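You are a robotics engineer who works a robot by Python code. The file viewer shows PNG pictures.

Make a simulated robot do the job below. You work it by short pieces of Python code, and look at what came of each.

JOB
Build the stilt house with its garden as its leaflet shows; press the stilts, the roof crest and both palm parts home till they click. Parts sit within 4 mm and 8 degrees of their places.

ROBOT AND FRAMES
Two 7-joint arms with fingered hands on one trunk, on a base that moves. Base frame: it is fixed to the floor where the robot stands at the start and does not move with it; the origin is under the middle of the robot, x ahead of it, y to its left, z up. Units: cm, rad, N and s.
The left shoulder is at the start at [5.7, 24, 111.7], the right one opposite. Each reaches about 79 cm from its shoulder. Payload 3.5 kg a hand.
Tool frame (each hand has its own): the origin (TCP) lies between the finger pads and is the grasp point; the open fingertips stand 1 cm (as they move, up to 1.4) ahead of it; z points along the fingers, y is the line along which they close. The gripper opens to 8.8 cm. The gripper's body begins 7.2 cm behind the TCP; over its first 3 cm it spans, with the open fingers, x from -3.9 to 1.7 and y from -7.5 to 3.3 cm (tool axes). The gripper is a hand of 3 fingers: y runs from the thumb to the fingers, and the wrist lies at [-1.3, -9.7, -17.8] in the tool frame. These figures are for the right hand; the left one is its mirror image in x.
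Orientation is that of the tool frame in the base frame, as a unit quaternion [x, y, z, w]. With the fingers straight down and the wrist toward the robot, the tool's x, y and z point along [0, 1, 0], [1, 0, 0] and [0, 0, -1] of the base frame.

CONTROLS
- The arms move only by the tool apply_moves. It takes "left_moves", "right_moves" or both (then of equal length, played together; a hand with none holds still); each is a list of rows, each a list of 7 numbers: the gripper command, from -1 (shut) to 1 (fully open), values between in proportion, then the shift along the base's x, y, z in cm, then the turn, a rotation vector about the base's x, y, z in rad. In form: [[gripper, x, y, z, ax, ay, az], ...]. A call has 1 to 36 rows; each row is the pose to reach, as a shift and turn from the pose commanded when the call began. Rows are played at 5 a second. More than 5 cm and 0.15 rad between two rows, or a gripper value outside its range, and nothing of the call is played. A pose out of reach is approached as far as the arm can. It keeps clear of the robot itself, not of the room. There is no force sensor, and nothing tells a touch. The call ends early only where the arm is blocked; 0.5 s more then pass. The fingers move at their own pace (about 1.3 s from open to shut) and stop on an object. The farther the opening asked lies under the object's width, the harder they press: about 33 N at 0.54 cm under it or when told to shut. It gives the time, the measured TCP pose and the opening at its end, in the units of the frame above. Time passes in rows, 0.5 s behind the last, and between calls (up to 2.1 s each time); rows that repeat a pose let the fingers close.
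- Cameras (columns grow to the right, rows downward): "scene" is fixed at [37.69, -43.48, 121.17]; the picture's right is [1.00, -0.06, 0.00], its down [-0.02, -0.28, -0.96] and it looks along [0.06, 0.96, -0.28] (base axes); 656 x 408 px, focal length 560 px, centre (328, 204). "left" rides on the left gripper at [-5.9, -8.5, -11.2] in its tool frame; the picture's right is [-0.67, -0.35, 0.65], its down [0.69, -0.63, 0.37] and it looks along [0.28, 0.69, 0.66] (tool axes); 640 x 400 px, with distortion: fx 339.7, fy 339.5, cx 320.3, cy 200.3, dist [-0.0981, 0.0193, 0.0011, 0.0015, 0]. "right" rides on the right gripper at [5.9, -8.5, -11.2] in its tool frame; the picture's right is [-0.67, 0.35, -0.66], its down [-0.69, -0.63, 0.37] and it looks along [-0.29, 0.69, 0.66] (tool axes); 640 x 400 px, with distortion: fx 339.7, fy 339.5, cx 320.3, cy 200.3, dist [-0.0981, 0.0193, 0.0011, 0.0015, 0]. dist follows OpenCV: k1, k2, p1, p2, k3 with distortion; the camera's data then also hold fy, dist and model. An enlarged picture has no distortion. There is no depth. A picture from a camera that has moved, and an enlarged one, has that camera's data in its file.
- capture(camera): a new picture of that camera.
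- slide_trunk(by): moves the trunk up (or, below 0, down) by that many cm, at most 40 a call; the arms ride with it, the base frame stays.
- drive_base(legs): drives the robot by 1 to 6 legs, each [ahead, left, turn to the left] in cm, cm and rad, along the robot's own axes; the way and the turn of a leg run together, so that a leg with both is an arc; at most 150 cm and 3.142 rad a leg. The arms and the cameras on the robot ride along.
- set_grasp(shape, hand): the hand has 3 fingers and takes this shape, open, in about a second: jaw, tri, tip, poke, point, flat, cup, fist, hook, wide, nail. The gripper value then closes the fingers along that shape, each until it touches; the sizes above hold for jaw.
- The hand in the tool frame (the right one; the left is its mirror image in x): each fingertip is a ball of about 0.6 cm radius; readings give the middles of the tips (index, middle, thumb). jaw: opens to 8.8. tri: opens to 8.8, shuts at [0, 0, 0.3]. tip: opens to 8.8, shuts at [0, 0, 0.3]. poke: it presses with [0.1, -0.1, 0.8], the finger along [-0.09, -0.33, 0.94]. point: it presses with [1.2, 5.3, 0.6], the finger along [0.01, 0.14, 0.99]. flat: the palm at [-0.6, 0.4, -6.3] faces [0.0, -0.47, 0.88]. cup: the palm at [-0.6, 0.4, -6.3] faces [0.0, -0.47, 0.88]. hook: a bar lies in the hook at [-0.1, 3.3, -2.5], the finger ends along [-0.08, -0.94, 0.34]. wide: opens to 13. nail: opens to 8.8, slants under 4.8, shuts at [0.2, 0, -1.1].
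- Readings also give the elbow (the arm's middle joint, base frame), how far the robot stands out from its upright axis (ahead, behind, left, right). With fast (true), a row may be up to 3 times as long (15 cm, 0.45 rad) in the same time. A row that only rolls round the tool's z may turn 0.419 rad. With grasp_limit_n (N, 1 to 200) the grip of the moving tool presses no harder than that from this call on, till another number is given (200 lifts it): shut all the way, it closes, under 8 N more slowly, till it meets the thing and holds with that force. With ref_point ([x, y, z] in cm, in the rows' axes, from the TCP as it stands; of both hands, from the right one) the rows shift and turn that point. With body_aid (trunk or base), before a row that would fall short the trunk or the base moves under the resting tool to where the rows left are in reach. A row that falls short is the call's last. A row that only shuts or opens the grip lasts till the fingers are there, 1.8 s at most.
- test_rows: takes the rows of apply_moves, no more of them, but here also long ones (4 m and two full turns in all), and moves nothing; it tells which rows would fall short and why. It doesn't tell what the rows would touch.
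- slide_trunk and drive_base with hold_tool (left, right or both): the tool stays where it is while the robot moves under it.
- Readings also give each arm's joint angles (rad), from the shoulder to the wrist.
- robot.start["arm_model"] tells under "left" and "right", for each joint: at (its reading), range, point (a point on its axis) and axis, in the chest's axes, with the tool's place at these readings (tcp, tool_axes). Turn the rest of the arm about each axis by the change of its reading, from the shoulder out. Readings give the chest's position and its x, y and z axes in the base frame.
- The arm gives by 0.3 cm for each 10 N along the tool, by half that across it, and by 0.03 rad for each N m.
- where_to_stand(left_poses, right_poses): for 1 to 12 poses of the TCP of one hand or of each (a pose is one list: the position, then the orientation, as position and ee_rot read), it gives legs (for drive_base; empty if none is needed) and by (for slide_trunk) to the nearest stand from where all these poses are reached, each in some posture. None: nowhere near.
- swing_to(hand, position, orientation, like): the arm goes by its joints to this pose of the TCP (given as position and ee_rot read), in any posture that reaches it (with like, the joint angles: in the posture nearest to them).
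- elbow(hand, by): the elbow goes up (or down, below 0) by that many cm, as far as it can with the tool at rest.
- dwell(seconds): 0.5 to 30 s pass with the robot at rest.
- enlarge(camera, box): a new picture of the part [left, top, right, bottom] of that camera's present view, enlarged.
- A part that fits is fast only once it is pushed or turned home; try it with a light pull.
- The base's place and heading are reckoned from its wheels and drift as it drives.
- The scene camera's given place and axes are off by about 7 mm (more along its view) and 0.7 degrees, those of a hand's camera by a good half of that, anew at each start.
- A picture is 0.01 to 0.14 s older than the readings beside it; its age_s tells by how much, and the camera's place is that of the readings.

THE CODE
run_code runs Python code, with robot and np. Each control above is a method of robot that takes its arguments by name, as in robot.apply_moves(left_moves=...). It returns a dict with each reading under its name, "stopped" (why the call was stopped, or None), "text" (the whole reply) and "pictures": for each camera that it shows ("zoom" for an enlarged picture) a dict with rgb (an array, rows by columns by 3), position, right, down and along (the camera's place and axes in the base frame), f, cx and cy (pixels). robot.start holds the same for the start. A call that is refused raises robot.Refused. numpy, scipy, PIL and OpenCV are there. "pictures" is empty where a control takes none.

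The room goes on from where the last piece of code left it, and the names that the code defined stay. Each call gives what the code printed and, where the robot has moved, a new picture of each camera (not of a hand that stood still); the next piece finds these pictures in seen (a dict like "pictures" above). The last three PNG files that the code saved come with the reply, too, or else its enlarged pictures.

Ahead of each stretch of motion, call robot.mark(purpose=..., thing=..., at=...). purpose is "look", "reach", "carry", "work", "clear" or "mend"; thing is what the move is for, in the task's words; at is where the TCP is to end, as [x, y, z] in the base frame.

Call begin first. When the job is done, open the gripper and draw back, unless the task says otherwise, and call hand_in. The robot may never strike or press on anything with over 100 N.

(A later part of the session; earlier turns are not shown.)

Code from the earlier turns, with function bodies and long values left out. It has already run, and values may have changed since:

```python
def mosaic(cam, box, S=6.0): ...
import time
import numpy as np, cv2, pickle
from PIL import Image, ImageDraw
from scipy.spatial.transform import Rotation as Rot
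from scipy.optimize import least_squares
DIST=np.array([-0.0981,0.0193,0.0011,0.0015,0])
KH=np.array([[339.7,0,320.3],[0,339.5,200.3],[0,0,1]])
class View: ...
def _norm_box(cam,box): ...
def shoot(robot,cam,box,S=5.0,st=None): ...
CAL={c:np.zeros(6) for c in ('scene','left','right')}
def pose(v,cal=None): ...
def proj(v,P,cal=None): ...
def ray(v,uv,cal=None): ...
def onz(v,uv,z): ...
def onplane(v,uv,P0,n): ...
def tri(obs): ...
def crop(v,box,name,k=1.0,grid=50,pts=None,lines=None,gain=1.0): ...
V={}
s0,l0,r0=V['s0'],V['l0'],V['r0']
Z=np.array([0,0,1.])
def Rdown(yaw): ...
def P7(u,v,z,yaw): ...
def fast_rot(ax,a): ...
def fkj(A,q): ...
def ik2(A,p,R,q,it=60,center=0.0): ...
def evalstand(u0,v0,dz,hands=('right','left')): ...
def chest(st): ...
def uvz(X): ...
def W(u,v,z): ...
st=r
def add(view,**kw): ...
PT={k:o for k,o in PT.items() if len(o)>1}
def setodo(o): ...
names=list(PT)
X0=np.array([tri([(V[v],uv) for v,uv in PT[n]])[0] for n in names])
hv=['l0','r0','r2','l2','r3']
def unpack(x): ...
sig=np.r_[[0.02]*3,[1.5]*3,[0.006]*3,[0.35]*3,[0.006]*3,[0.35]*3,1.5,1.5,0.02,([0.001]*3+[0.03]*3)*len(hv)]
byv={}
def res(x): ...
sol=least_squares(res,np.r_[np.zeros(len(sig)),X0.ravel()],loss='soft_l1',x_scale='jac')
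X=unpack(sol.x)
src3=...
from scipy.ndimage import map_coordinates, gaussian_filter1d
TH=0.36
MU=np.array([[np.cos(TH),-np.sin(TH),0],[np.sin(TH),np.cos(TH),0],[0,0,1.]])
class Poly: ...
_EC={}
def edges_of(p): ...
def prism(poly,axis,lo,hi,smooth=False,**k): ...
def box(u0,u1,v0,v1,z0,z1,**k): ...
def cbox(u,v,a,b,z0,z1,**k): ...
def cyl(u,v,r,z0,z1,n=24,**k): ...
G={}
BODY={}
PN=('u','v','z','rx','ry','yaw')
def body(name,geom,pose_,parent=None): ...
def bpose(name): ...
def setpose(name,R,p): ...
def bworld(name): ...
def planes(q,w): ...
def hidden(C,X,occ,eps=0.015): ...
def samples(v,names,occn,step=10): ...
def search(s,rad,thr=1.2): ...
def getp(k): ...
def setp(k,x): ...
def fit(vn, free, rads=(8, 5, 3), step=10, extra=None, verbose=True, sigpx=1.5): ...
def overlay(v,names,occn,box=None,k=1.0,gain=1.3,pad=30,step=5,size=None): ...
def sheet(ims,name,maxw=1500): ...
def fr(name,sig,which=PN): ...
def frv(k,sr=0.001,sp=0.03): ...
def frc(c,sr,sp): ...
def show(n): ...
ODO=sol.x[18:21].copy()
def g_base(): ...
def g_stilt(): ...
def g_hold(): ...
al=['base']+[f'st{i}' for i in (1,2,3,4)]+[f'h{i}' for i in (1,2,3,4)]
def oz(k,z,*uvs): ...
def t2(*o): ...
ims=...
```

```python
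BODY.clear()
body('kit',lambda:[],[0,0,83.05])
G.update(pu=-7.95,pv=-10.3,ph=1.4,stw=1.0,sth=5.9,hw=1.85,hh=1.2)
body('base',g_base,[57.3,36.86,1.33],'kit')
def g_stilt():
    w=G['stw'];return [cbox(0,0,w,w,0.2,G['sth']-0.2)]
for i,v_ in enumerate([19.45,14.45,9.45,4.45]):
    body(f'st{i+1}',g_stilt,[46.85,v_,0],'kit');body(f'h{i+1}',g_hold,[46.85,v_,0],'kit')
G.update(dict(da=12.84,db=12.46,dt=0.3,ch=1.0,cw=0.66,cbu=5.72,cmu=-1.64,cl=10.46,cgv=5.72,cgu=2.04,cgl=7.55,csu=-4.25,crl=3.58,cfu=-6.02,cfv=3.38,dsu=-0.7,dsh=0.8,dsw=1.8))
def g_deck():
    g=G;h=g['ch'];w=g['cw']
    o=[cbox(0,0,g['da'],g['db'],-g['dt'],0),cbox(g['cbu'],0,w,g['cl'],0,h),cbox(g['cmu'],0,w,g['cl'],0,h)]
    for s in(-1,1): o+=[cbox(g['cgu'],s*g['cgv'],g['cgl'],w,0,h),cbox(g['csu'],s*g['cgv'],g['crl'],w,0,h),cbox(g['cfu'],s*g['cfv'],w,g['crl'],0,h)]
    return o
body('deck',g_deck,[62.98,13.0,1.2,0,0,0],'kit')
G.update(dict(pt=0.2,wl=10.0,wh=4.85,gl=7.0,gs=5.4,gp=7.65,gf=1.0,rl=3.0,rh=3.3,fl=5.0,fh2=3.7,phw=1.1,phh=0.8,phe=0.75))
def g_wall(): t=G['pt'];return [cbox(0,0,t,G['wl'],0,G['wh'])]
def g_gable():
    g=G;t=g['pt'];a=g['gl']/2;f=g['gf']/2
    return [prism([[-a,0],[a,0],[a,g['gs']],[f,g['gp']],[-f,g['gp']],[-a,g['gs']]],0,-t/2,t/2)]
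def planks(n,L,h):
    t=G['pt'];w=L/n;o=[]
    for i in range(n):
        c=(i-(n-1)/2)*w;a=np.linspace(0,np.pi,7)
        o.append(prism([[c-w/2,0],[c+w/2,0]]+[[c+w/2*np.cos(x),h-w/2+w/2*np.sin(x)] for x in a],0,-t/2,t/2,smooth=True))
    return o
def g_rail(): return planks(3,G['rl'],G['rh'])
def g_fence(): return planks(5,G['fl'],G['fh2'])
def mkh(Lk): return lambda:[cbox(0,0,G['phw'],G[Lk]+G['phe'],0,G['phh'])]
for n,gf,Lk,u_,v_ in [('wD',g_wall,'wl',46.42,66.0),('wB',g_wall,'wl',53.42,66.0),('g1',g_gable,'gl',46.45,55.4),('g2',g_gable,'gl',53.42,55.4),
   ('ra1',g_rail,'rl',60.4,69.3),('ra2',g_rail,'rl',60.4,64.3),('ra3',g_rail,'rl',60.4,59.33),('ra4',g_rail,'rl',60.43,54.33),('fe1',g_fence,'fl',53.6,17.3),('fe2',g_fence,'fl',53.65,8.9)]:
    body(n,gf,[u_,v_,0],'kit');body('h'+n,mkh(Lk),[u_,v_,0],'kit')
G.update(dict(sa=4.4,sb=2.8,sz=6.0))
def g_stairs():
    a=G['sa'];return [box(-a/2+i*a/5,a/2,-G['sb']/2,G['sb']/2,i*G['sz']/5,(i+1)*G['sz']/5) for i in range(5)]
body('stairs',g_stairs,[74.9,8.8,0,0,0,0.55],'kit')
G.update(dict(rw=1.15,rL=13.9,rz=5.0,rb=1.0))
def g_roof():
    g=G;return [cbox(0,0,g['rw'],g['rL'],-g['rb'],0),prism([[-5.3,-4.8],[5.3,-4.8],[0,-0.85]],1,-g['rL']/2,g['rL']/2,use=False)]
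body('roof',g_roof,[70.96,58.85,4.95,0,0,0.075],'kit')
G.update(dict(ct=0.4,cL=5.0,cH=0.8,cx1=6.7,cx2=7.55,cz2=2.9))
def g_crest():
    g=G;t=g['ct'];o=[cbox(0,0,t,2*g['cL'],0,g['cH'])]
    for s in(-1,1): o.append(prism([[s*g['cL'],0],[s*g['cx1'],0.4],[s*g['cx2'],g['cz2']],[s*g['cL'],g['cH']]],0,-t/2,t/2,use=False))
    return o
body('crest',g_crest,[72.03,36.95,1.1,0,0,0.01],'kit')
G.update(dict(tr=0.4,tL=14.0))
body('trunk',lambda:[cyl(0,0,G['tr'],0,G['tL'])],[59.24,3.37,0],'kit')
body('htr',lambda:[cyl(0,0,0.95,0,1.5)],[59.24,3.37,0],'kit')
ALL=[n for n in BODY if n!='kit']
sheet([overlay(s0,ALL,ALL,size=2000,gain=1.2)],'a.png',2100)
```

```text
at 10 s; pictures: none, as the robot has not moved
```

View /workdir/runs/start0/a.png

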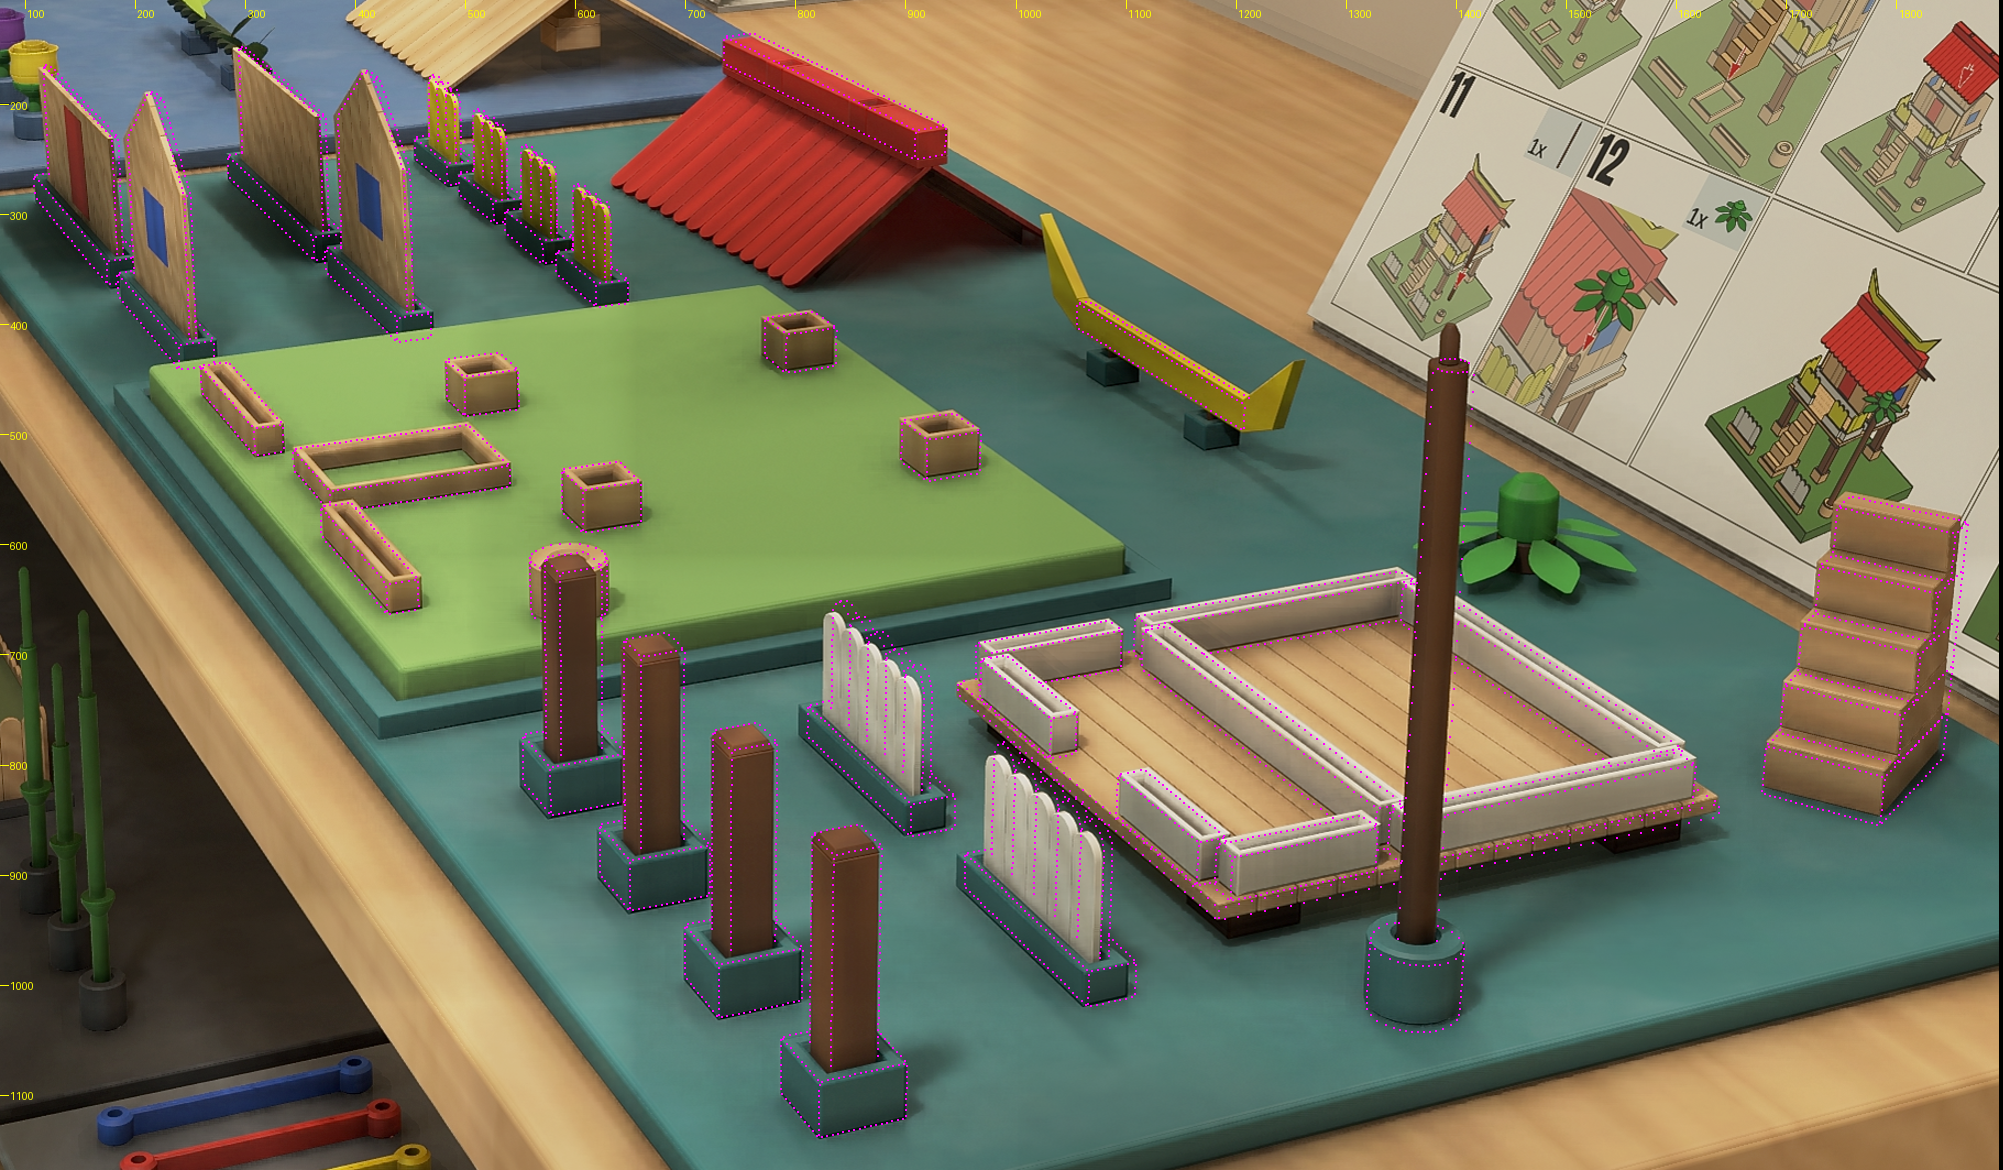

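```python
def addmask(v,poly):
    p=np.array(poly,float)
    if v.cam=='left': p[:,0]=640-p[:,0]
    n=cv2.undistortPoints(p.reshape(-1,1,2),KH,DIST).reshape(-1,2)
    m=np.zeros(v.img.shape[:2],np.uint8);cv2.fillPoly(m,[(n*v.f+[v.cx,v.cy]).astype(np.int32)],1)
    m|=(v.img.max(2)==0).astype(np.uint8)
    v.mask=cv2.dilate(m,np.ones((21,21),np.uint8))>0
OPEN=[(240,372),(275,325),(320,308),(345,265),(375,232),(345,222),(325,198),(335,180),(420,143),(480,155),(640,230),(640,400),(545,400),(465,295),(320,378),(250,398)]
for k in V:
    if V[k].cam!='scene': addmask(V[k],OPEN)
def g_base():
    g=G;o=[cbox(a*g['su'],b*g['sv'],g['sw'],g['sw'],0,g['sh']) for a in(-1,1) for b in(-1,1)]
    o+=[cbox(g['fu'],b*g['fv'],g['fa'],g['fb'],0,g['fh']) for b in(-1,1)]
    o+=[cbox(g['tu'],0,g['ta'],g['tb'],0,g['thh'],occ=False),cyl(g['pu'],g['pv'],g['pr'],0,g['ph']),box(-12.9,7.0,-12,12,-1.3,-0.01,use=False)]
    return o
BODY['base']['geom']=g_base
G.update({'fe1.u':53.45,'fe2.u':53.5,'hfe1.u':53.5,'hfe2.u':53.55,'fh2':3.55,'dt':0.22})
for n in('wD','wB','g1','g2'): G[n+'.ry']=-0.025
PL=['wD','wB','g1','g2','ra1','ra2','ra3','ra4','fe1','fe2']
free={}
free.update(frc('scene',0.02,1.5));free.update(frc('left',0.006,0.35));free.update(frc('right',0.006,0.35))
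free.update({'odo::0':(0,1.5),'odo::1':(0,1.5),'odo::2':(0,0.02)})
hv=['l0','r0','l1','r2','l2','r3']
for k in hv: free.update(frv(k))
free.update({'kit.z':(None,1),'kit.rx':(0,0.0007),'kit.ry':(0,0.0007),'kit.yaw':(0,0.02)})
free.update(fr('base',[.5,.5,.3,0,0,.02]));free.update(fr('deck',[.5,.5,.3,0,0,.03]));free.update(fr('stairs',[.5,.5,0,0,0,.1]));free.update(fr('roof',[.5,.5,.3,0,0,.05]))
free.update(fr('crest',[.5,.5,.3,0,.05,.05]));free.update(fr('trunk',[.3,.3,0,.03,.03,0]));free.update(fr('htr',[.3,.3,0,0,0,0]))
for i in (1,2,3,4): free.update(fr(f'st{i}',[.3,.3,0,.02,.02,.05]));free.update(fr(f'h{i}',[.3,.3,0,0,0,0]))
for n in PL: free.update(fr(n,[.3,.3,0,0,.05,.02]));free.update(fr('h'+n,[.3,.3,0,0,0,0]))
for k in G:
    if '.' not in k and k not in('cx1','cx2','cz2','dsu','dsh','dsw'): free[k]=(None,0.1)
vn={k:(ALL,ALL) for k in V}
t0=time.time();sd=fit(vn,free,rads=(9,7,5,3.5,3),step=12);print(time.time()-t0)
np.set_printoptions(precision=4)
print(CAL,ODO);print({k:V[k].d for k in hv})
np.set_printoptions(precision=2)
print({k:round(G[k],2) for k in G if '.' not in k})
for n in BODY: print(show(n))
```

```text
s0:n2397 in0.90 l0:n1502 in0.92 r0:n585 in0.89 l1:n1296 in0.92 r2:n1066 in0.92 l2:n851 in0.95 r3:n1128 in0.94
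63.39236092567444
{'scene': array([-0.0036, -0.008 , -0.0071, -0.2244,  0.4635,  0.3321]), 'left': array([-0.0008, -0.0021, -0.0075,  0.1961, -0.0609,  0.3431]), 'right': array([ 0.0046, -0.0058, -0.0044, -0.3687, -0.2118, -0.8325])} [ 0.5058 -0.3148  0.0013]
{'l0': array([ 0.0001,  0.0003, -0.0014,  0.0155, -0.0515,  0.0589]), 'r0': array([-0.0004,  0.0001,  0.0002,  0.001 , -0.0003, -0.0199]), 'l1': array([-0.0009, -0.0006,  0.0011, -0.0034,  0.047 , -0.0377]), 'r2': array([ 0.001 ,  0.0006,  0.0007,  0.0034, -0.0199,  0.0524]), 'l2': array([ 0.0008,  0.0002,  0.0001, -0.0107,  0.0041, -0.0187]), 'r3': array([-0.0005, -0.0009, -0.001 , -0.0071,  0.0185, -0.0386])}
{'sw': 1.65, 'sh': 1.19, 'su': 4.98, 'sv': 4.79, 'fu': -11.76, 'fv': 5.98, 'fa': 0.85, 'fb': 5.63, 'fh': 0.88, 'tu': -8.97, 'ta': 5.06, 'tb': 3.46, 'thh': 0.69, 'pu': -7.97, 'pv': -10.27, 'pr': 0.99, 'ph': 1.33, 'stw': 0.97, 'sth': 5.91, 'hw': 1.81, 'hh': 1.18, 'da': 12.93, 'db': 12.4, 'dt': 0.35, 'ch': 0.97, 'cw': 0.74, 'cbu': 5.86, 'cmu': -1.55, 'cl': 10.51, 'cgv': 5.69, 'cgu': 2.12, 'cgl': 7.54, 'csu': -4.16, 'crl': 3.55, 'cfu': -5.95, 'cfv': 3.39, 'dsu': -0.7, 'dsh': 0.8, 'dsw': 1.8, 'pt': 0.19, 'wl': 9.95, 'wh': 4.98, 'gl': 6.93, 'gs': 5.57, 'gp': 7.66, 'gf': 0.94, 'rl': 2.97, 'rh': 3.2, 'fl': 4.98, 'fh2': 3.43, 'phw': 1.01, 'phh': 0.79, 'phe': 0.84, 'sa': 4.41, 'sb': 2.78, 'sz': 5.94, 'rw': 1.17, 'rL': 13.95, 'rz': 5.0, 'rb': 1.2, 'ct': 0.4, 'cL': 4.95, 'cH': 0.97, 'cx1': 6.7, 'cx2': 7.55, 'cz2': 2.9, 'tr': 0.39, 'tL': 13.97}
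kit 0.000 0.000 82.848 0.000 -0.000 0.006
base 57.309 36.858 1.403 0.000 0.000 0.001
st1 46.666 19.370 0.000 -0.007 -0.002 0.013
h1 46.636 19.408 0.000 0.000 0.000 0.000
st2 46.674 14.386 0.000 -0.007 -0.003 0.015
h2 46.644 14.423 0.000 0.000 0.000 0.000
st3 46.679 9.388 0.000 -0.010 -0.003 0.016
h3 46.651 9.434 0.000 0.000 0.000 0.000
st4 46.686 4.437 0.000 -0.001 -0.003 0.017
h4 46.657 4.444 0.000 0.000 0.000 0.000
deck 62.904 13.020 1.215 0.000 0.000 0.000
wD 46.597 65.956 0.000 0.000 -0.034 0.001
hwD 46.561 65.932 0.000 0.000 0.000 0.000
wB 53.586 65.963 0.000 0.000 -0.035 0.001
hwB 53.563 65.950 0.000 0.000 0.000 0.000
g1 46.621 55.334 0.000 0.000 -0.035 0.001
hg1 46.609 55.507 0.000 0.000 0.000 0.000
g2 53.587 55.300 0.000 0.000 -0.034 -0.001
hg2 53.582 55.289 0.000 0.000 0.000 0.000
ra1 60.640 69.273 0.000 0.000 -0.024 0.000
hra1 60.528 69.261 0.000 0.000 0.000 0.000
ra2 60.545 64.283 0.000 0.000 0.009 -0.003
hra2 60.541 64.282 0.000 0.000 0.000 0.000
ra3 60.570 59.308 0.000 0.000 0.003 -0.002
hra3 60.543 59.293 0.000 0.000 0.000 0.000
ra4 60.615 54.311 0.000 0.000 -0.011 -0.002
hra4 60.549 54.308 0.000 0.000 0.000 0.000
fe1 53.383 17.419 0.000 0.000 -0.014 0.000
hfe1 53.317 17.415 0.000 0.000 0.000 0.000
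fe2 53.390 8.943 0.000 0.000 -0.014 0.000
hfe2 53.330 8.932 0.000 0.000 0.000 0.000
stairs 74.821 8.812 0.000 0.000 0.000 0.573
roof 71.147 58.774 4.843 0.000 0.000 0.078
crest 72.074 36.864 1.008 0.000 -0.007 0.002
trunk 59.139 3.449 0.000 -0.001 0.000 0.000
htr 59.121 3.455 0.000 0.000 0.000 0.000
at 10 s; pictures: none, as the robot has not moved
```

```python
def hpose(st,h): return Rot.from_quat(st[h+'_ee_rot']).as_matrix(),np.array(st[h+'_position'],float)
def tipsW(st,h):
    R,p=hpose(st,h);return np.array(st[h+'_fingertips'])@R.T+p
def tipov(v,T,r=0.6,pad=2.2,size=450,gain=1.8):
    uv=proj(v,T);Rv,C=pose(v);d=np.linalg.norm(T-C,axis=1);rp=r/d*v.f
    m=rp.max()*pad;bx=[int(uv[:,0].min()-m),int(uv[:,1].min()-m),int(uv[:,0].max()+m),int(uv[:,1].max()+m)]
    k=size/max(bx[2]-bx[0],bx[3]-bx[1]);im=crop(v,bx,None,k,gain=gain);dr=ImageDraw.Draw(im)
    for X in T:
        a=(X-C)/np.linalg.norm(X-C);e1=np.cross(a,[0,0,1.]);e1/=np.linalg.norm(e1);e2=np.cross(a,e1)
        for t in np.linspace(0,6.283,40):
            x,y=(proj(v,X+r*(np.cos(t)*e1+np.sin(t)*e2))-bx[:2]+0.5)*k-0.5;dr.rectangle([x,y,x+1,y+1],fill=(255,0,255))
    return im
V['s3']=shoot(robot,'scene',[290,120,399,188],6,st)
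T=tipsW(st,'right');print(uvz(T))
TL=tipsW(robot.start,'left');TL=TL@fast_rot(Z,ODO[2]).T+[ODO[0],ODO[1],0]
sheet([tipov(V['r3'],T[:2]),tipov(V['r3'],T[2:]),tipov(V['s3'],T[:2]),tipov(V['l0'],TL[:2])],'a.png',1000)
```

```text
[[ 57.32  20.65 100.74]
 [ 57.46  19.37 100.67]
 [ 47.44  20.29 100.82]]
at 10 s; pictures: a.png
```

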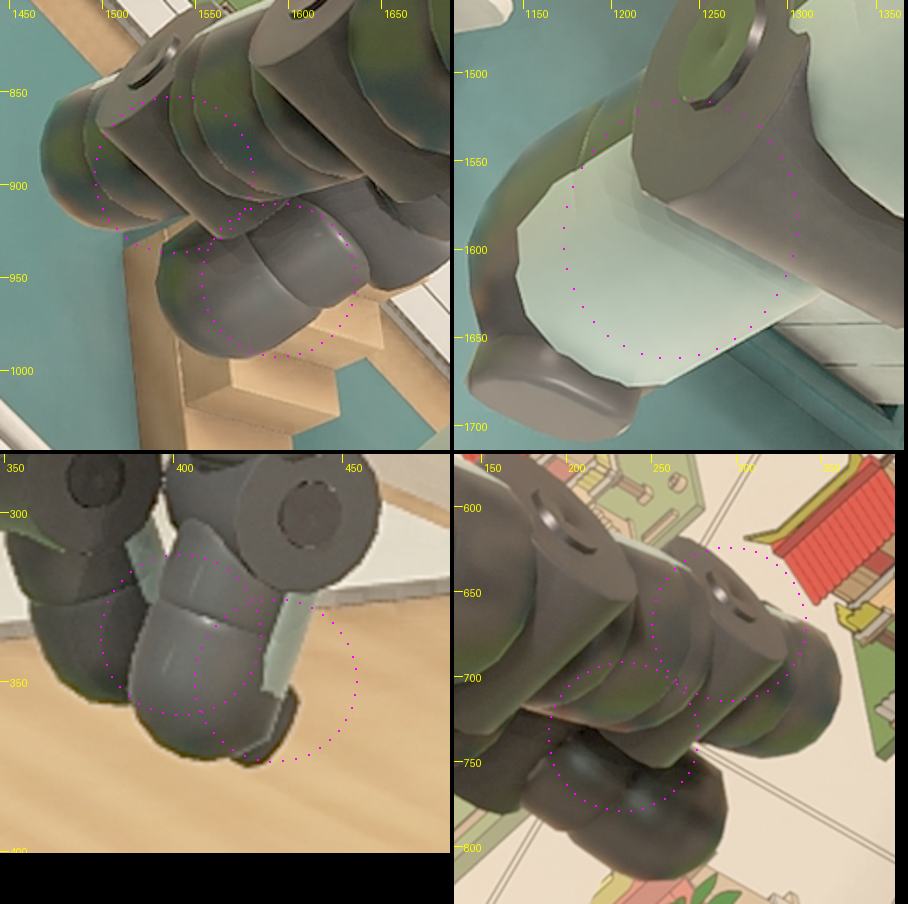

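```python
TIPOBS=[('r3','right',0,(1508,882),2.5),('r3','right',1,(1571,950),2.5),('r3','right',2,(1187,1612),7),
        ('s3','right',0,(382,333),2,'r3'),('s3','right',1,(411,349),2,'r3'),('l0','left',0,(318,703),2.5),('l0','left',1,(248,773),2.5),
        ('l0','left',2,None,0)]
def tipworld(hk,h,i):
    # tip position implied by hand view hk (its own small pose correction included)
    v=V[hk];Rt,pt=hpose(v.st,h);X=Rt@np.array(v.st[h+'_fingertips'][i])+pt
    if getattr(v,'pre',False): X=fast_rot(Z,ODO[2])@X+[ODO[0],ODO[1],0]
    d=getattr(v,'d',None)
    if d is not None:
        c=CAL[v.cam];R=v.R0@Rot.from_rotvec(c[:3]).as_matrix();p=v.p0+v.R0@c[3:]
        X=p+R@d[3:]+R@Rot.from_rotvec(d[:3]).as_matrix()@R.T@(X-p)
    return X
def extra():
    r=[]
    for o in TIPOBS:
        if o[3] is None: continue
        hk=o[5] if len(o)>5 else o[0]
        r+=list((proj(V[o[0]],tipworld(hk,o[1],o[2]))-o[3])/o[4])
    r+=[(G['su']-5)/0.002,(G['sv']-4.8)/0.002,(G['h1.v']-G['h4.v']-15)/0.005]
    return np.array(r)
vn={k:(ALL,ALL) for k in V if k!='s3'}
for k in free:
    if k.startswith('view'): free[k]=(0,0.0012 if int(k[-1])<3 else 0.04)
t0=time.time();sd=fit(vn,free,rads=(4,3,3),step=14,extra=extra,sigpx=2.0);print(time.time()-t0)
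np.set_printoptions(precision=4)
print(CAL,ODO);print({k:V[k].d for k in hv})
np.set_printoptions(precision=2)
print(extra())
for n in ['kit','base','st1','st4','wD']: print(show(n))
T=np.array([tipworld('r3','right',i) for i in range(3)]);TL=np.array([tipworld('l0','left',i) for i in range(3)])
sheet([tipov(V['r3'],T[:2]),tipov(V['r3'],T[2:]),tipov(V['s3'],T[:2]),tipov(V['l0'],TL[:2])],'a.png',1000)
```

```text
s0:n2057 in0.90 l0:n1293 in0.94 r0:n518 in0.94 l1:n1139 in0.92 r2:n936 in0.92 l2:n758 in0.95 r3:n970 in0.96
35.785417556762695
{'scene': array([-0.0039, -0.0015, -0.0043, -0.4243,  0.4781, -0.2225]), 'left': array([ 0.004 ,  0.0015, -0.0028, -0.0872, -0.5003,  0.6066]), 'right': array([-0.0001, -0.0033,  0.0007, -0.0323, -0.2149, -0.6044])} [ 0.2685 -0.4491  0.0017]
{'l0': array([ 0.0001,  0.0006, -0.0011,  0.0578, -0.0449,  0.0684]), 'r0': array([ 0.0002, -0.0003,  0.0009, -0.0108, -0.0342, -0.017 ]), 'l1': array([-0.0008, -0.0002,  0.0012,  0.0068,  0.0458, -0.0437]), 'r2': array([ 0.0017,  0.0011,  0.0006,  0.0199, -0.0554,  0.0294]), 'l2': array([ 0.0009,  0.0009, -0.0003,  0.0165, -0.0142, -0.0157]), 'r3': array([-0.0011, -0.0009, -0.0014, -0.0152,  0.0461, -0.0766])}
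[ 0.79  3.05 -1.24 -1.38  1.35 -1.95  0.34  1.05 -0.22 -0.29 -2.22  0.79  0.56 -0.67 -0.2  -0.19  0.21]
kit 0.000 0.000 82.852 0.000 0.000 -0.001
base 57.386 36.877 1.415 0.000 0.000 0.001
st1 46.699 19.353 0.000 -0.003 0.000 0.012
st4 46.712 4.352 0.000 0.001 -0.000 0.017
wD 46.655 66.082 0.000 0.000 -0.036 0.000
at 10 s; pictures: a.png
```

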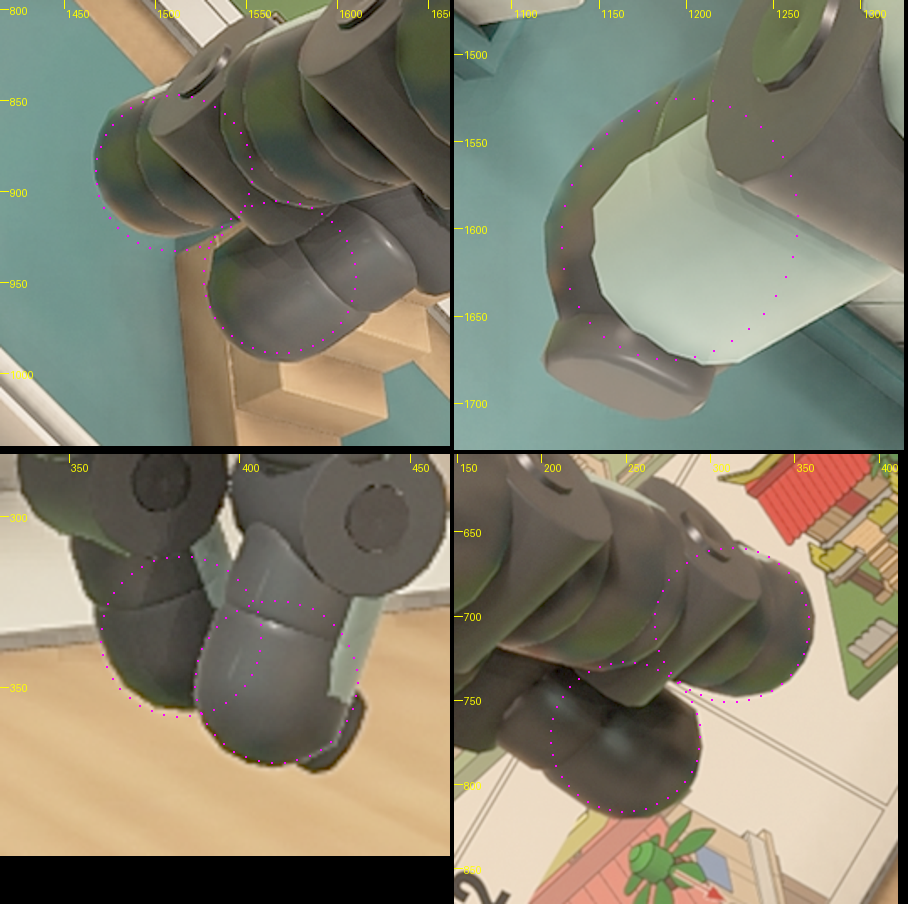

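```python
src4=r'''
def gv(w): return float(np.clip(-1+2*w/8.8,-1,1))
GRIP={'left':1.0,'right':1.0}
def Rd(yaw=0.0):  # tool orientation in uvz frame
    return Rot.from_rotvec([0,0,yaw]).as_matrix()@np.array([[0,1,0],[1,0,0],[0,0,-1.]])
def tool(h,s=None):
    R,p=hpose(s or st,h);return MU.T@R,MU.T@p
def path(pts,rad=2.0,vmax=3.5,acc=1.2,vend=0.5,minrows=2):
    pts=[np.array(p,float) for p in pts];D=[pts[0]]
    for i in range(1,len(pts)-1):
        a,b,c=pts[i-1:i+2];la,lc=np.linalg.norm(a-b),np.linalg.norm(c-b)
        r=rad[i-1] if hasattr(rad,'__len__') else rad
        ra=min(r,la*(0.5 if i>1 else 0.9));rc=min(r,lc*(0.5 if i<len(pts)-2 else 0.9))
        p0=b+(a-b)/max(la,1e-9)*ra;p2=b+(c-b)/max(lc,1e-9)*rc
        D+=[(1-t)**2*p0+2*t*(1-t)*b+t*t*p2 for t in np.linspace(0,1,9)]
    D.append(pts[-1]);D=np.array(D);s=np.r_[0,np.cumsum(np.linalg.norm(np.diff(D,axis=0),axis=1))]
    L=max(s[-1],1e-6);ss=np.linspace(0,L,400);P=np.stack([np.interp(ss,s,D[:,k]) for k in range(3)],1)
    v=np.full(400,float(vmax));d=np.gradient(P,ss,axis=0);cur=np.linalg.norm(np.gradient(d,ss,axis=0),axis=1)
    cur=np.convolve(cur,np.ones(15)/15,'same');v=np.minimum(v,np.sqrt(acc*1.3/np.maximum(cur,1e-6)).clip(0.8,None))
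    v[0]=min(0.5,vmax);v[-1]=min(vend,vmax)*0.5;h=L/399
    for i in range(1,400): v[i]=min(v[i],np.sqrt(v[i-1]**2+2*acc*h))
    for i in range(398,-1,-1): v[i]=min(v[i],np.sqrt(v[i+1]**2+2*acc*0.6*h))
    t=np.r_[0,np.cumsum(h/(0.5*(v[1:]+v[:-1])))];n=max(int(np.ceil(t[-1])),minrows)
    sk=np.interp(np.arange(1,n+1)/n*t[-1],t,ss)
    return np.stack([np.interp(sk,ss,P[:,k]) for k in range(3)],1),sk/L
def mkrows(h,vias,R=None,grip=None,gspan=(0,0.7),rspan=(0,0.9),hold=0,**k):
    R0,p0=tool(h);rv=np.zeros(3) if R is None else Rot.from_matrix(R@R0.T).as_rotvec()
    k['minrows']=max(k.get('minrows',2),int(np.ceil(np.linalg.norm(rv)*1.5/0.145/(rspan[1]-rspan[0]))))
    P,s=path([p0]+list(vias),**k);n=len(P);tt=np.arange(1,n+1)/n
    f=np.clip((tt-rspan[0])/(rspan[1]-rspan[0]),0,1);f=f*f*(3-2*f)
    g0=GRIP[h];g1=g0 if grip is None else grip;g=g0+(g1-g0)*np.clip((tt-gspan[0])/(gspan[1]-gspan[0]),0,1)
    rows=[[float(g[i])]+(MU@(P[i]-p0)).tolist()+(MU@rv*f[i]).tolist() for i in range(n)]
    return rows+[rows[-1]]*hold
def rel(h,lst):
    # lst of (grip, du,dv,dz[,rotvec in uvz])
    return [[float(a[0])]+(MU@np.array(a[1:4],float)).tolist()+((MU@np.array(a[4],float)).tolist() if len(a)>4 else [0,0,0]) for a in lst]
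def rep(h):
    R,p=tool(h);e=Rot.from_matrix(R@Rd().T).as_rotvec()
    print(h,'t',st['t'],'uvz',p.round(2),'rot',e.round(3).tolist(),'w',st[h+'_width'],'tips',st[h+'_fingertips'],'q',np.round(st[h+'_joint angles'],2).tolist(),'el',uvz(np.array(st[h+'_elbow'])).round(0),'stopped',st['stopped'])
def play(right=None,left=None,test=True,**k):
    global st
    a={}
    if right is not None and left is not None:
        n=max(len(right),len(left));right=right+[right[-1]]*(n-len(right));left=left+[left[-1]]*(n-len(left))
    if right is not None: a['right_moves']=right
    if left is not None: a['left_moves']=left
    st=robot.apply_moves(**a,**k)
    for h,r in (('right',right),('left',left)):
        if r is not None: GRIP[h]=r[-1][0];rep(h)
    return st
def tst(right=None,left=None):
    a={}
    if right is not None: a['right_moves']=right
    if left is not None: a['left_moves']=left
    t=robot.test_rows(**a)['text'];print('test:',t[:400]);return t
def bpt(n,loc):
    R,p=bpose(n);return p+R@np.array(loc,float)
def mark(purpose,thing,p): robot.mark(purpose=purpose,thing=thing,at=(MU@np.array(p,float)).round(2).tolist())
'''
open('lib.py','a').write(src4); exec(src4)
G['sth']=6.0
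g=bpt('st1',[0,0,4.8])+[0.05,0.2,0.3];print(g)
rows=mkrows('right',[g+[0,0,5],g],Rd(0.0),gv(3.2),rad=3)
print(len(rows));tst(right=rows)
mark('reach','stilt',g);play(right=rows)
```

```text
[46.77 19.51 87.95]
8
test: every row is in reach
right fingertips at the last pose, as now bent (base frame): [[41.3, 36.9, 87.8], [41.9, 35.7, 87.7], [32.2, 33.0, 87.9]]
right t 11.8 uvz [46.72 19.33 87.99] rot [-0.002, -0.001, -0.003] w 3.25 tips [[0.56, 2.13, 0.29], [-0.95, 2.22, 0.31], [0.02, -2.07, 0.25]] q [0.6, 0.96, -1.1, 2.36, 0.8, -1.8, 2.0] el [ 30. -10. 107.] stopped None
at 12 s; pictures: scene, right
```

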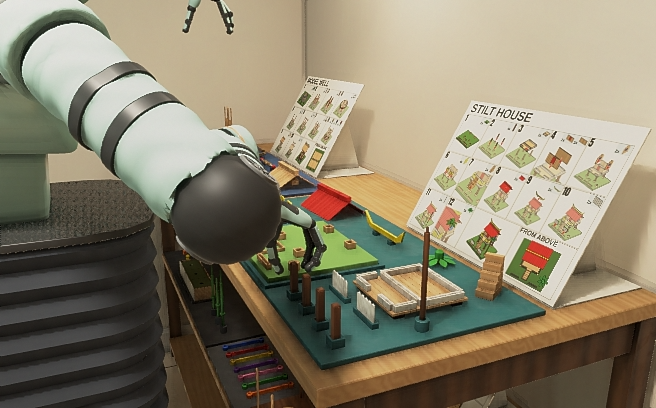

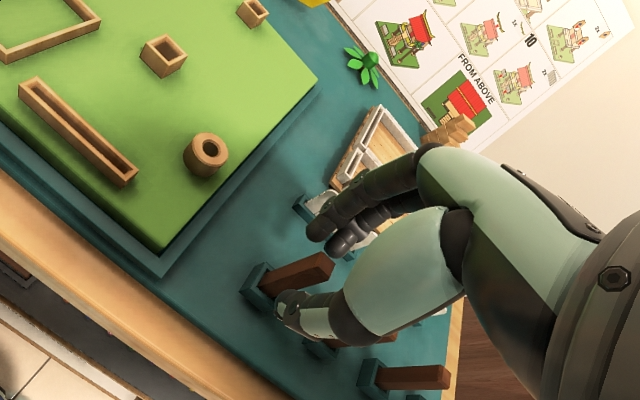

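```python
r=robot.capture(camera='right');print(r['text']);print(r.keys())
# nominal mount from the start readings
MOUNT={}
for h,sx in (('right',1),('left',-1)):
    Rs=[];ps=[]
    for k in V:
        v=V[k]
        if v.cam==h:
            Rt,pt=hpose(v.st,h);R0=getattr(v,'R00',v.R0);p0=getattr(v,'p00',v.p0)
            Rs.append(Rt.T@R0);ps.append(Rt.T@(p0-pt))
    print(h,np.array(ps));MOUNT[h]=(Rot.from_matrix(np.array(Rs)).mean().as_matrix(),np.mean(ps,0));print(MOUNT[h][0].round(4).tolist())
V['r4']=shoot(robot,'right',[0,0,470,400],3,st)
V['s4']=shoot(robot,'scene',[250,225,359,293],6,st)
v=V['r4'];Rt=v.R0@MOUNT['right'][0].T;print(uvz(v.p0-Rt@MOUNT['right'][1]))
T=tipsW(st,'right')
addmask(v,[(275,295),(325,290),(345,265),(322,250),(305,235),(325,195),(420,143),(480,155),(640,230),(640,400),(545,400),(465,295),(350,345),(300,340),(275,320)])
sheet([tipov(v,T,size=700),tipov(V['s4'],T,size=700),overlay(v,ALL,ALL,size=1300)],'a.png',1450)
```

```text
taken
dict_keys(['stopped', 'text', 'taken', 'pictures'])
right [[  5.79  -8.63 -11.15]
 [  6.    -8.58 -11.15]
 [  5.96  -8.53 -11.25]]
[[-0.6681, -0.687, -0.2857], [0.3491, -0.6286, 0.695], [-0.6571, 0.3646, 0.6598]]
left [[ -5.89  -8.67 -11.2 ]
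 [ -5.85  -8.53 -11.16]
 [ -5.69  -8.48 -11.27]]
[[-0.6702, 0.6853, 0.2849], [-0.3483, -0.6294, 0.6946], [0.6554, 0.3663, 0.6605]]
[46.72 19.5  87.98]
at 12 s; pictures: a.png
```

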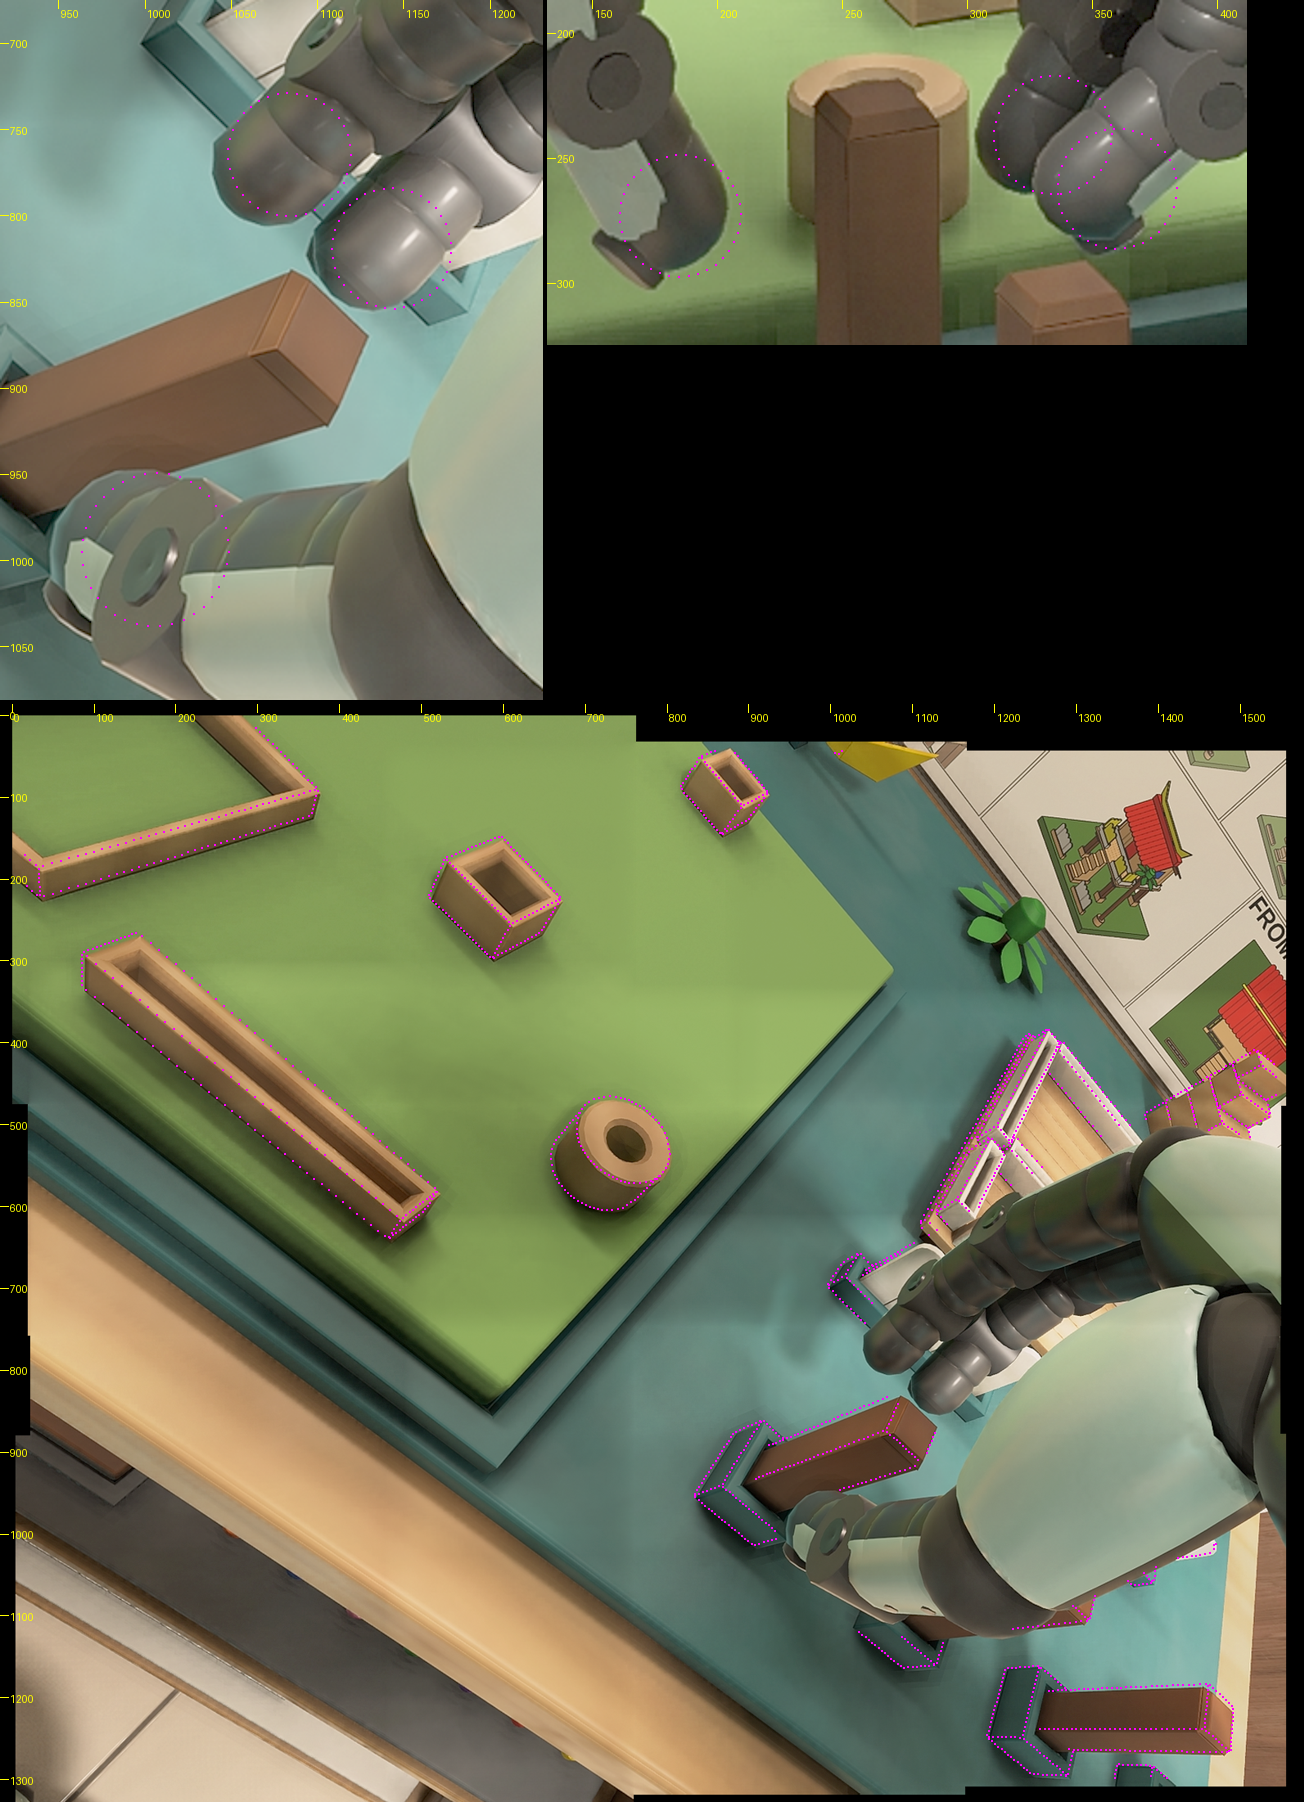

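```python
Mx=np.diag([-1,1,1.]);Mc=np.diag([-1,1,1.])
Rm=Rot.from_matrix(np.array([MOUNT['right'][0],Mx@MOUNT['left'][0]@Mc])).mean().as_matrix()
MOUNT={'right':(Rm,np.array([5.9,-8.5,-11.2])),'left':(Mx@Rm@Mc,np.array([-5.9,-8.5,-11.2]))}
src5=r'''
def vtool(v,corr=True):
    # tool pose (base frame) implied by a hand view, with its pose correction
    Rm,pm=MOUNT[v.cam];Rt=v.R0@Rm.T;pt=v.p0-Rt@pm
    d=getattr(v,'d',None)
    if corr and d is not None:
        c=CAL[v.cam];R=v.R0@Rot.from_rotvec(c[:3]).as_matrix();p=v.p0+v.R0@c[3:]
        Q=R@Rot.from_rotvec(d[:3]).as_matrix()@R.T
        pt=p+R@d[3:]+Q@(pt-p);Rt=Q@Rt
    return Rt,pt
def tipworld(hk,h,i):
    v=V[hk];Rt,pt=vtool(v);return Rt@np.array(v.st[h+'_fingertips'][i])+pt
def sphere_pts(v,X,r,angs):
    Rv,C=pose(v);a=(X-C)/np.linalg.norm(X-C);e1=Rv[:,0]-a*(a@Rv[:,0]);e1/=np.linalg.norm(e1);e2=np.cross(a,e1)
    return proj(v,X+r*(np.cos(angs)[:,None]*e1+np.sin(angs)[:,None]*e2))
def tipfit(v,X,uv0,arc,r=0.58,freer=False):
    angs=np.radians(np.linspace(arc[0],arc[1],24));c0=proj(v,X);off=sphere_pts(v,X,r,angs)-c0
    c=np.array(uv0 if uv0 is not None else c0,float);k=1.0
    for rad in (7,5,3):
        P=c+off*k;tg=np.gradient(P,axis=0);tg/=np.linalg.norm(tg,axis=1)[:,None]
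        s=dict(v=v,uv=P,tg=tg);search(s,rad,0.8)
        f=lambda x:np.r_[((x[:2]+off*x[2]-s['m'])*s['nr']).sum(1)*np.sqrt(s['w']),(x[2]-1)*(3 if freer else 300)]
        so=least_squares(f,np.r_[c,k],loss='cauchy');c,k=so.x[:2],so.x[2]
    return c,k*r,float(np.median(np.abs(so.fun)))
'''
open('lib.py','a').write(src5); exec(src5)
TO=[('r3','right',0,(1508,882),(80,230),'r3'),('r3','right',1,(1571,950),(30,200),'r3'),('r3','right',2,(1190,1605),(150,250),'r3'),
 ('s3','right',0,(382,333),(90,190),'r3'),('s3','right',1,(411,349),(90,200),'r3'),('l0','left',0,(318,703),(-50,100),'l0'),('l0','left',1,(248,773),(-20,150),'l0'),
 ('r4','right',0,(1076,769),(50,230),'r4'),('r4','right',1,(1133,818),(40,230),'r4'),('r4','right',2,(990,992),(170,280),'r4'),
 ('s4','right',0,(326,240),(100,210),'r4'),('s4','right',1,(351,259),(100,220),'r4'),('s4','right',2,(180,269),(-20,80),'r4')]
for k,h,i,uv,arc,hk in TO:
    X=tipworld(hk,h,i);a=tipfit(V[k],X,uv,arc);b=tipfit(V[k],X,uv,arc,freer=True)
    print(k,i,proj(V[k],X),a[0],round(a[2],2),'| free',b[0],round(b[1],3),round(b[2],2))
```

```text
r3 0 [1508.94  885.54] [1508.02  882.26] 0.34 | free [1506.25  882.77] 0.558 0.19
r3 1 [1567.13  942.72] [1569.64  953.03] 0.29 | free [1570.73  951.51] 0.602 0.18
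r3 2 [1193.53 1596.36] [1185.18 1603.83] 0.4 | free [1195.81 1605.39] 0.667 0.54
s3 0 [380.86 332.52] [382.42 333.61] 0.28 | free [386.98 327.9 ] 0.753 0.35
s3 1 [408.74 345.78] [409.52 350.09] 0.13 | free [410.27 349.58] 0.6 0.06
l0 0 [317.28 713.95] [317.51 703.23] 0.19 | free [317.92 703.45] 0.575 0.18
l0 1 [253.75 780.47] [251.59 777.18] 0.27 | free [251.25 776.77] 0.586 0.31
r4 0 [1073.28  760.81] [1073.14  770.83] 0.22 | free [1072.59  771.66] 0.566 0.23
r4 1 [1133.26  815.52] [1130.79  820.42] 0.33 | free [1130.97  820.17] 0.585 0.36
r4 2 [994.12 990.44] [986.95 991.28] 0.92 | free [993.01 996.71] 0.68 0.26
s4 0 [328.26 239.45] [325.68 241.4 ] 0.07 | free [325.25 241.62] 0.569 0.06
s4 1 [353.79 260.74] [349.06 258.72] 0.06 | free [348.13 259.03] 0.559 0.11
s4 2 [179.2  271.14] [180.11 270.31] 0.18 | free [178.15 269.17] 0.631 0.04
at 12 s; pictures: none, as the robot has not moved
```

```python
TR=[0.57,0.58,0.66]
TIPOBS=[]
for k,h,i,uv,arc,hk in TO:
    X=tipworld(hk,h,i);c,_,_=tipfit(V[k],X,uv,arc,TR[i]);d=np.linalg.norm(X-pose(V[k])[1])
    TIPOBS.append((k,h,i,c,0.045/d*V[k].f*(1.5 if i==2 else 1),hk))
hv=['l0','r0','l1','r2','l2','r3','r4']
for k in hv: free.update(frv(k,0.0015,0.07))
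vn={k:(ALL,ALL) for k in V if k not in('s3','s4')}
t0=time.time();sd=fit(vn,free,rads=(5,3,3),step=14,extra=extra,sigpx=2.0);print(time.time()-t0)
np.set_printoptions(precision=4)
print(CAL,ODO)
for k in hv: print(k,V[k].d)
np.set_printoptions(precision=2)
print(extra())
for n in ['kit','base','st1','st4','wD']: print(show(n))
for k in('r2','r3','r4'):
    Rt,pt=vtool(V[k]);print(k,uvz(pt),uvz(np.array(V[k].st['right_position'])),Rot.from_matrix(MU.T@Rt@Rd().T).as_rotvec().round(4).tolist())
Rt,pt=vtool(V['r4']);print('stilt in tool',Rt.T@(MU@bpt('st1',[0,0,4.8])-pt))
```

```text
s0:n2061 in0.89 l0:n1297 in0.93 r0:n518 in0.96 l1:n1140 in0.92 r2:n936 in0.94 l2:n757 in0.95 r3:n970 in0.96 r4:n706 in0.94
31.815834999084473
{'scene': array([-0.0035, -0.0023, -0.0054, -0.3587,  0.4959, -0.1637]), 'left': array([ 0.003 , -0.    , -0.0037, -0.0345, -0.4428,  0.5541]), 'right': array([ 0.0014, -0.0035, -0.0002, -0.0257, -0.2749, -0.6021])} [ 0.3059 -0.4142  0.001 ]
l0 [-0.0003  0.0006 -0.0011  0.0456 -0.0796  0.0817]
r0 [-0.0005 -0.0008  0.0005 -0.0212 -0.0264 -0.0498]
l1 [-0.0005 -0.0005  0.0008  0.0079  0.0483 -0.0459]
r2 [ 0.0005  0.0006  0.0008  0.019  -0.0508  0.0163]
l2 [ 0.0014  0.0004  0.0001  0.0088 -0.0342 -0.0163]
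r3 [-0.0012 -0.001  -0.001  -0.0308  0.0908 -0.0813]
r4 [ 0.0009  0.0002 -0.0001 -0.0498 -0.0119 -0.0141]
[ 0.48  2.98 -0.89 -1.26 -0.44  0.11 -1.11  0.33 -0.83 -1.27 -0.8   1.26  0.21 -0.82  0.08 -2.06  0.83  0.08  0.35  0.19  0.84 -0.94  1.78  1.44
  0.22  1.15 -0.16  0.12  0.12]
kit 0.000 0.000 82.865 -0.000 0.000 -0.000
base 57.428 36.867 1.435 0.000 0.000 0.001
st1 46.753 19.334 0.000 -0.005 -0.002 0.007
st4 46.774 4.344 0.000 -0.002 -0.003 0.019
wD 46.706 66.082 0.000 0.000 -0.037 0.001
r2 [ 51.67  36.32 123.53] [ 51.7   36.21 123.55] [0.0013, 0.0043, 0.007]
r3 [ 52.33  20.26 101.  ] [ 52.49  20.22 100.96] [-0.0024, 0.0004, -0.0019]
r4 [46.63 19.56 87.96] [46.72 19.33 87.99] [-0.0029, 0.0012, -0.0016]
stilt in tool [-0.21  0.11  0.3 ]
at 12 s; pictures: none, as the robot has not moved
```

```python
src6=r'''
EST={}
def tool(h): return EST[h][0].copy(),EST[h][1].copy()
def rtool(h):
    R,p=hpose(st,h);return MU.T@R,MU.T@p
def setest(k):
    v=V[k];Rt,pt=vtool(v);new=(MU.T@Rt,MU.T@pt)
    if v.cam in EST: print('est change',(new[1]-EST[v.cam][1]).round(2),Rot.from_matrix(new[0]@EST[v.cam][0].T).as_rotvec().round(4).tolist())
    EST[v.cam]=new
def rep(h):
    R,p=rtool(h);e=Rot.from_matrix(R@Rd().T).as_rotvec()
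    print(h,'t',st['t'],'read',p.round(2),'read-est',(p-EST[h][1]).round(2),'rot',e.round(3).tolist(),'w',st[h+'_width'],'tips',st[h+'_fingertips'],'q',np.round(st[h+'_joint angles'],2).tolist(),'el',uvz(np.array(st[h+'_elbow'])).round(0),'stopped',st['stopped'])
def play(right=None,left=None,**k):
    global st
    a={}
    if right is not None and left is not None:
        n=max(len(right),len(left));right=right+[right[-1]]*(n-len(right));left=left+[left[-1]]*(n-len(left))
    if right is not None: a['right_moves']=right
    if left is not None: a['left_moves']=left
    st=robot.apply_moves(**a,**k)
    for h,r in (('right',right),('left',left)):
        if r is not None:
            GRIP[h]=r[-1][0];R,p=EST[h]
            EST[h]=(Rot.from_rotvec(MU.T@np.array(r[-1][4:])).as_matrix()@R,p+MU.T@np.array(r[-1][1:4]));rep(h)
    if st['stopped']: print('STOPPED',st['text'][:600])
    return st
'''
open('lib.py','a').write(src6); exec(src6)
setest('r4');setest('l2')
play(right=rel('right',[(-1,0,0,0)]))
V['r5']=shoot(robot,'right',[230,180,390,340],4,st)
V['s5']=shoot(robot,'scene',[250,235,359,303],6,st)
sheet([overlay(V['r5'],['st1','h1'],ALL,box=[0,0,640,640],gain=1.5),overlay(V['s5'],['st1','h1'],ALL,box=[120,50,420,408],k=1.8,gain=1.5)],'a.png')
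```

```text
right t 13.5 read [46.7  19.34 87.97] read-est [ 0.06 -0.22  0.01] rot [-0.003, 0.001, -0.002] w 0.69 tips [[0.38, -0.29, -0.12], [-1.09, 1.23, 0.42], [-0.07, -0.37, 0.01]] q [0.6, 0.96, -1.1, 2.36, 0.79, -1.8, 1.99] el [ 30. -10. 107.] stopped None
at 13 s; pictures: scene, right, a.png
```

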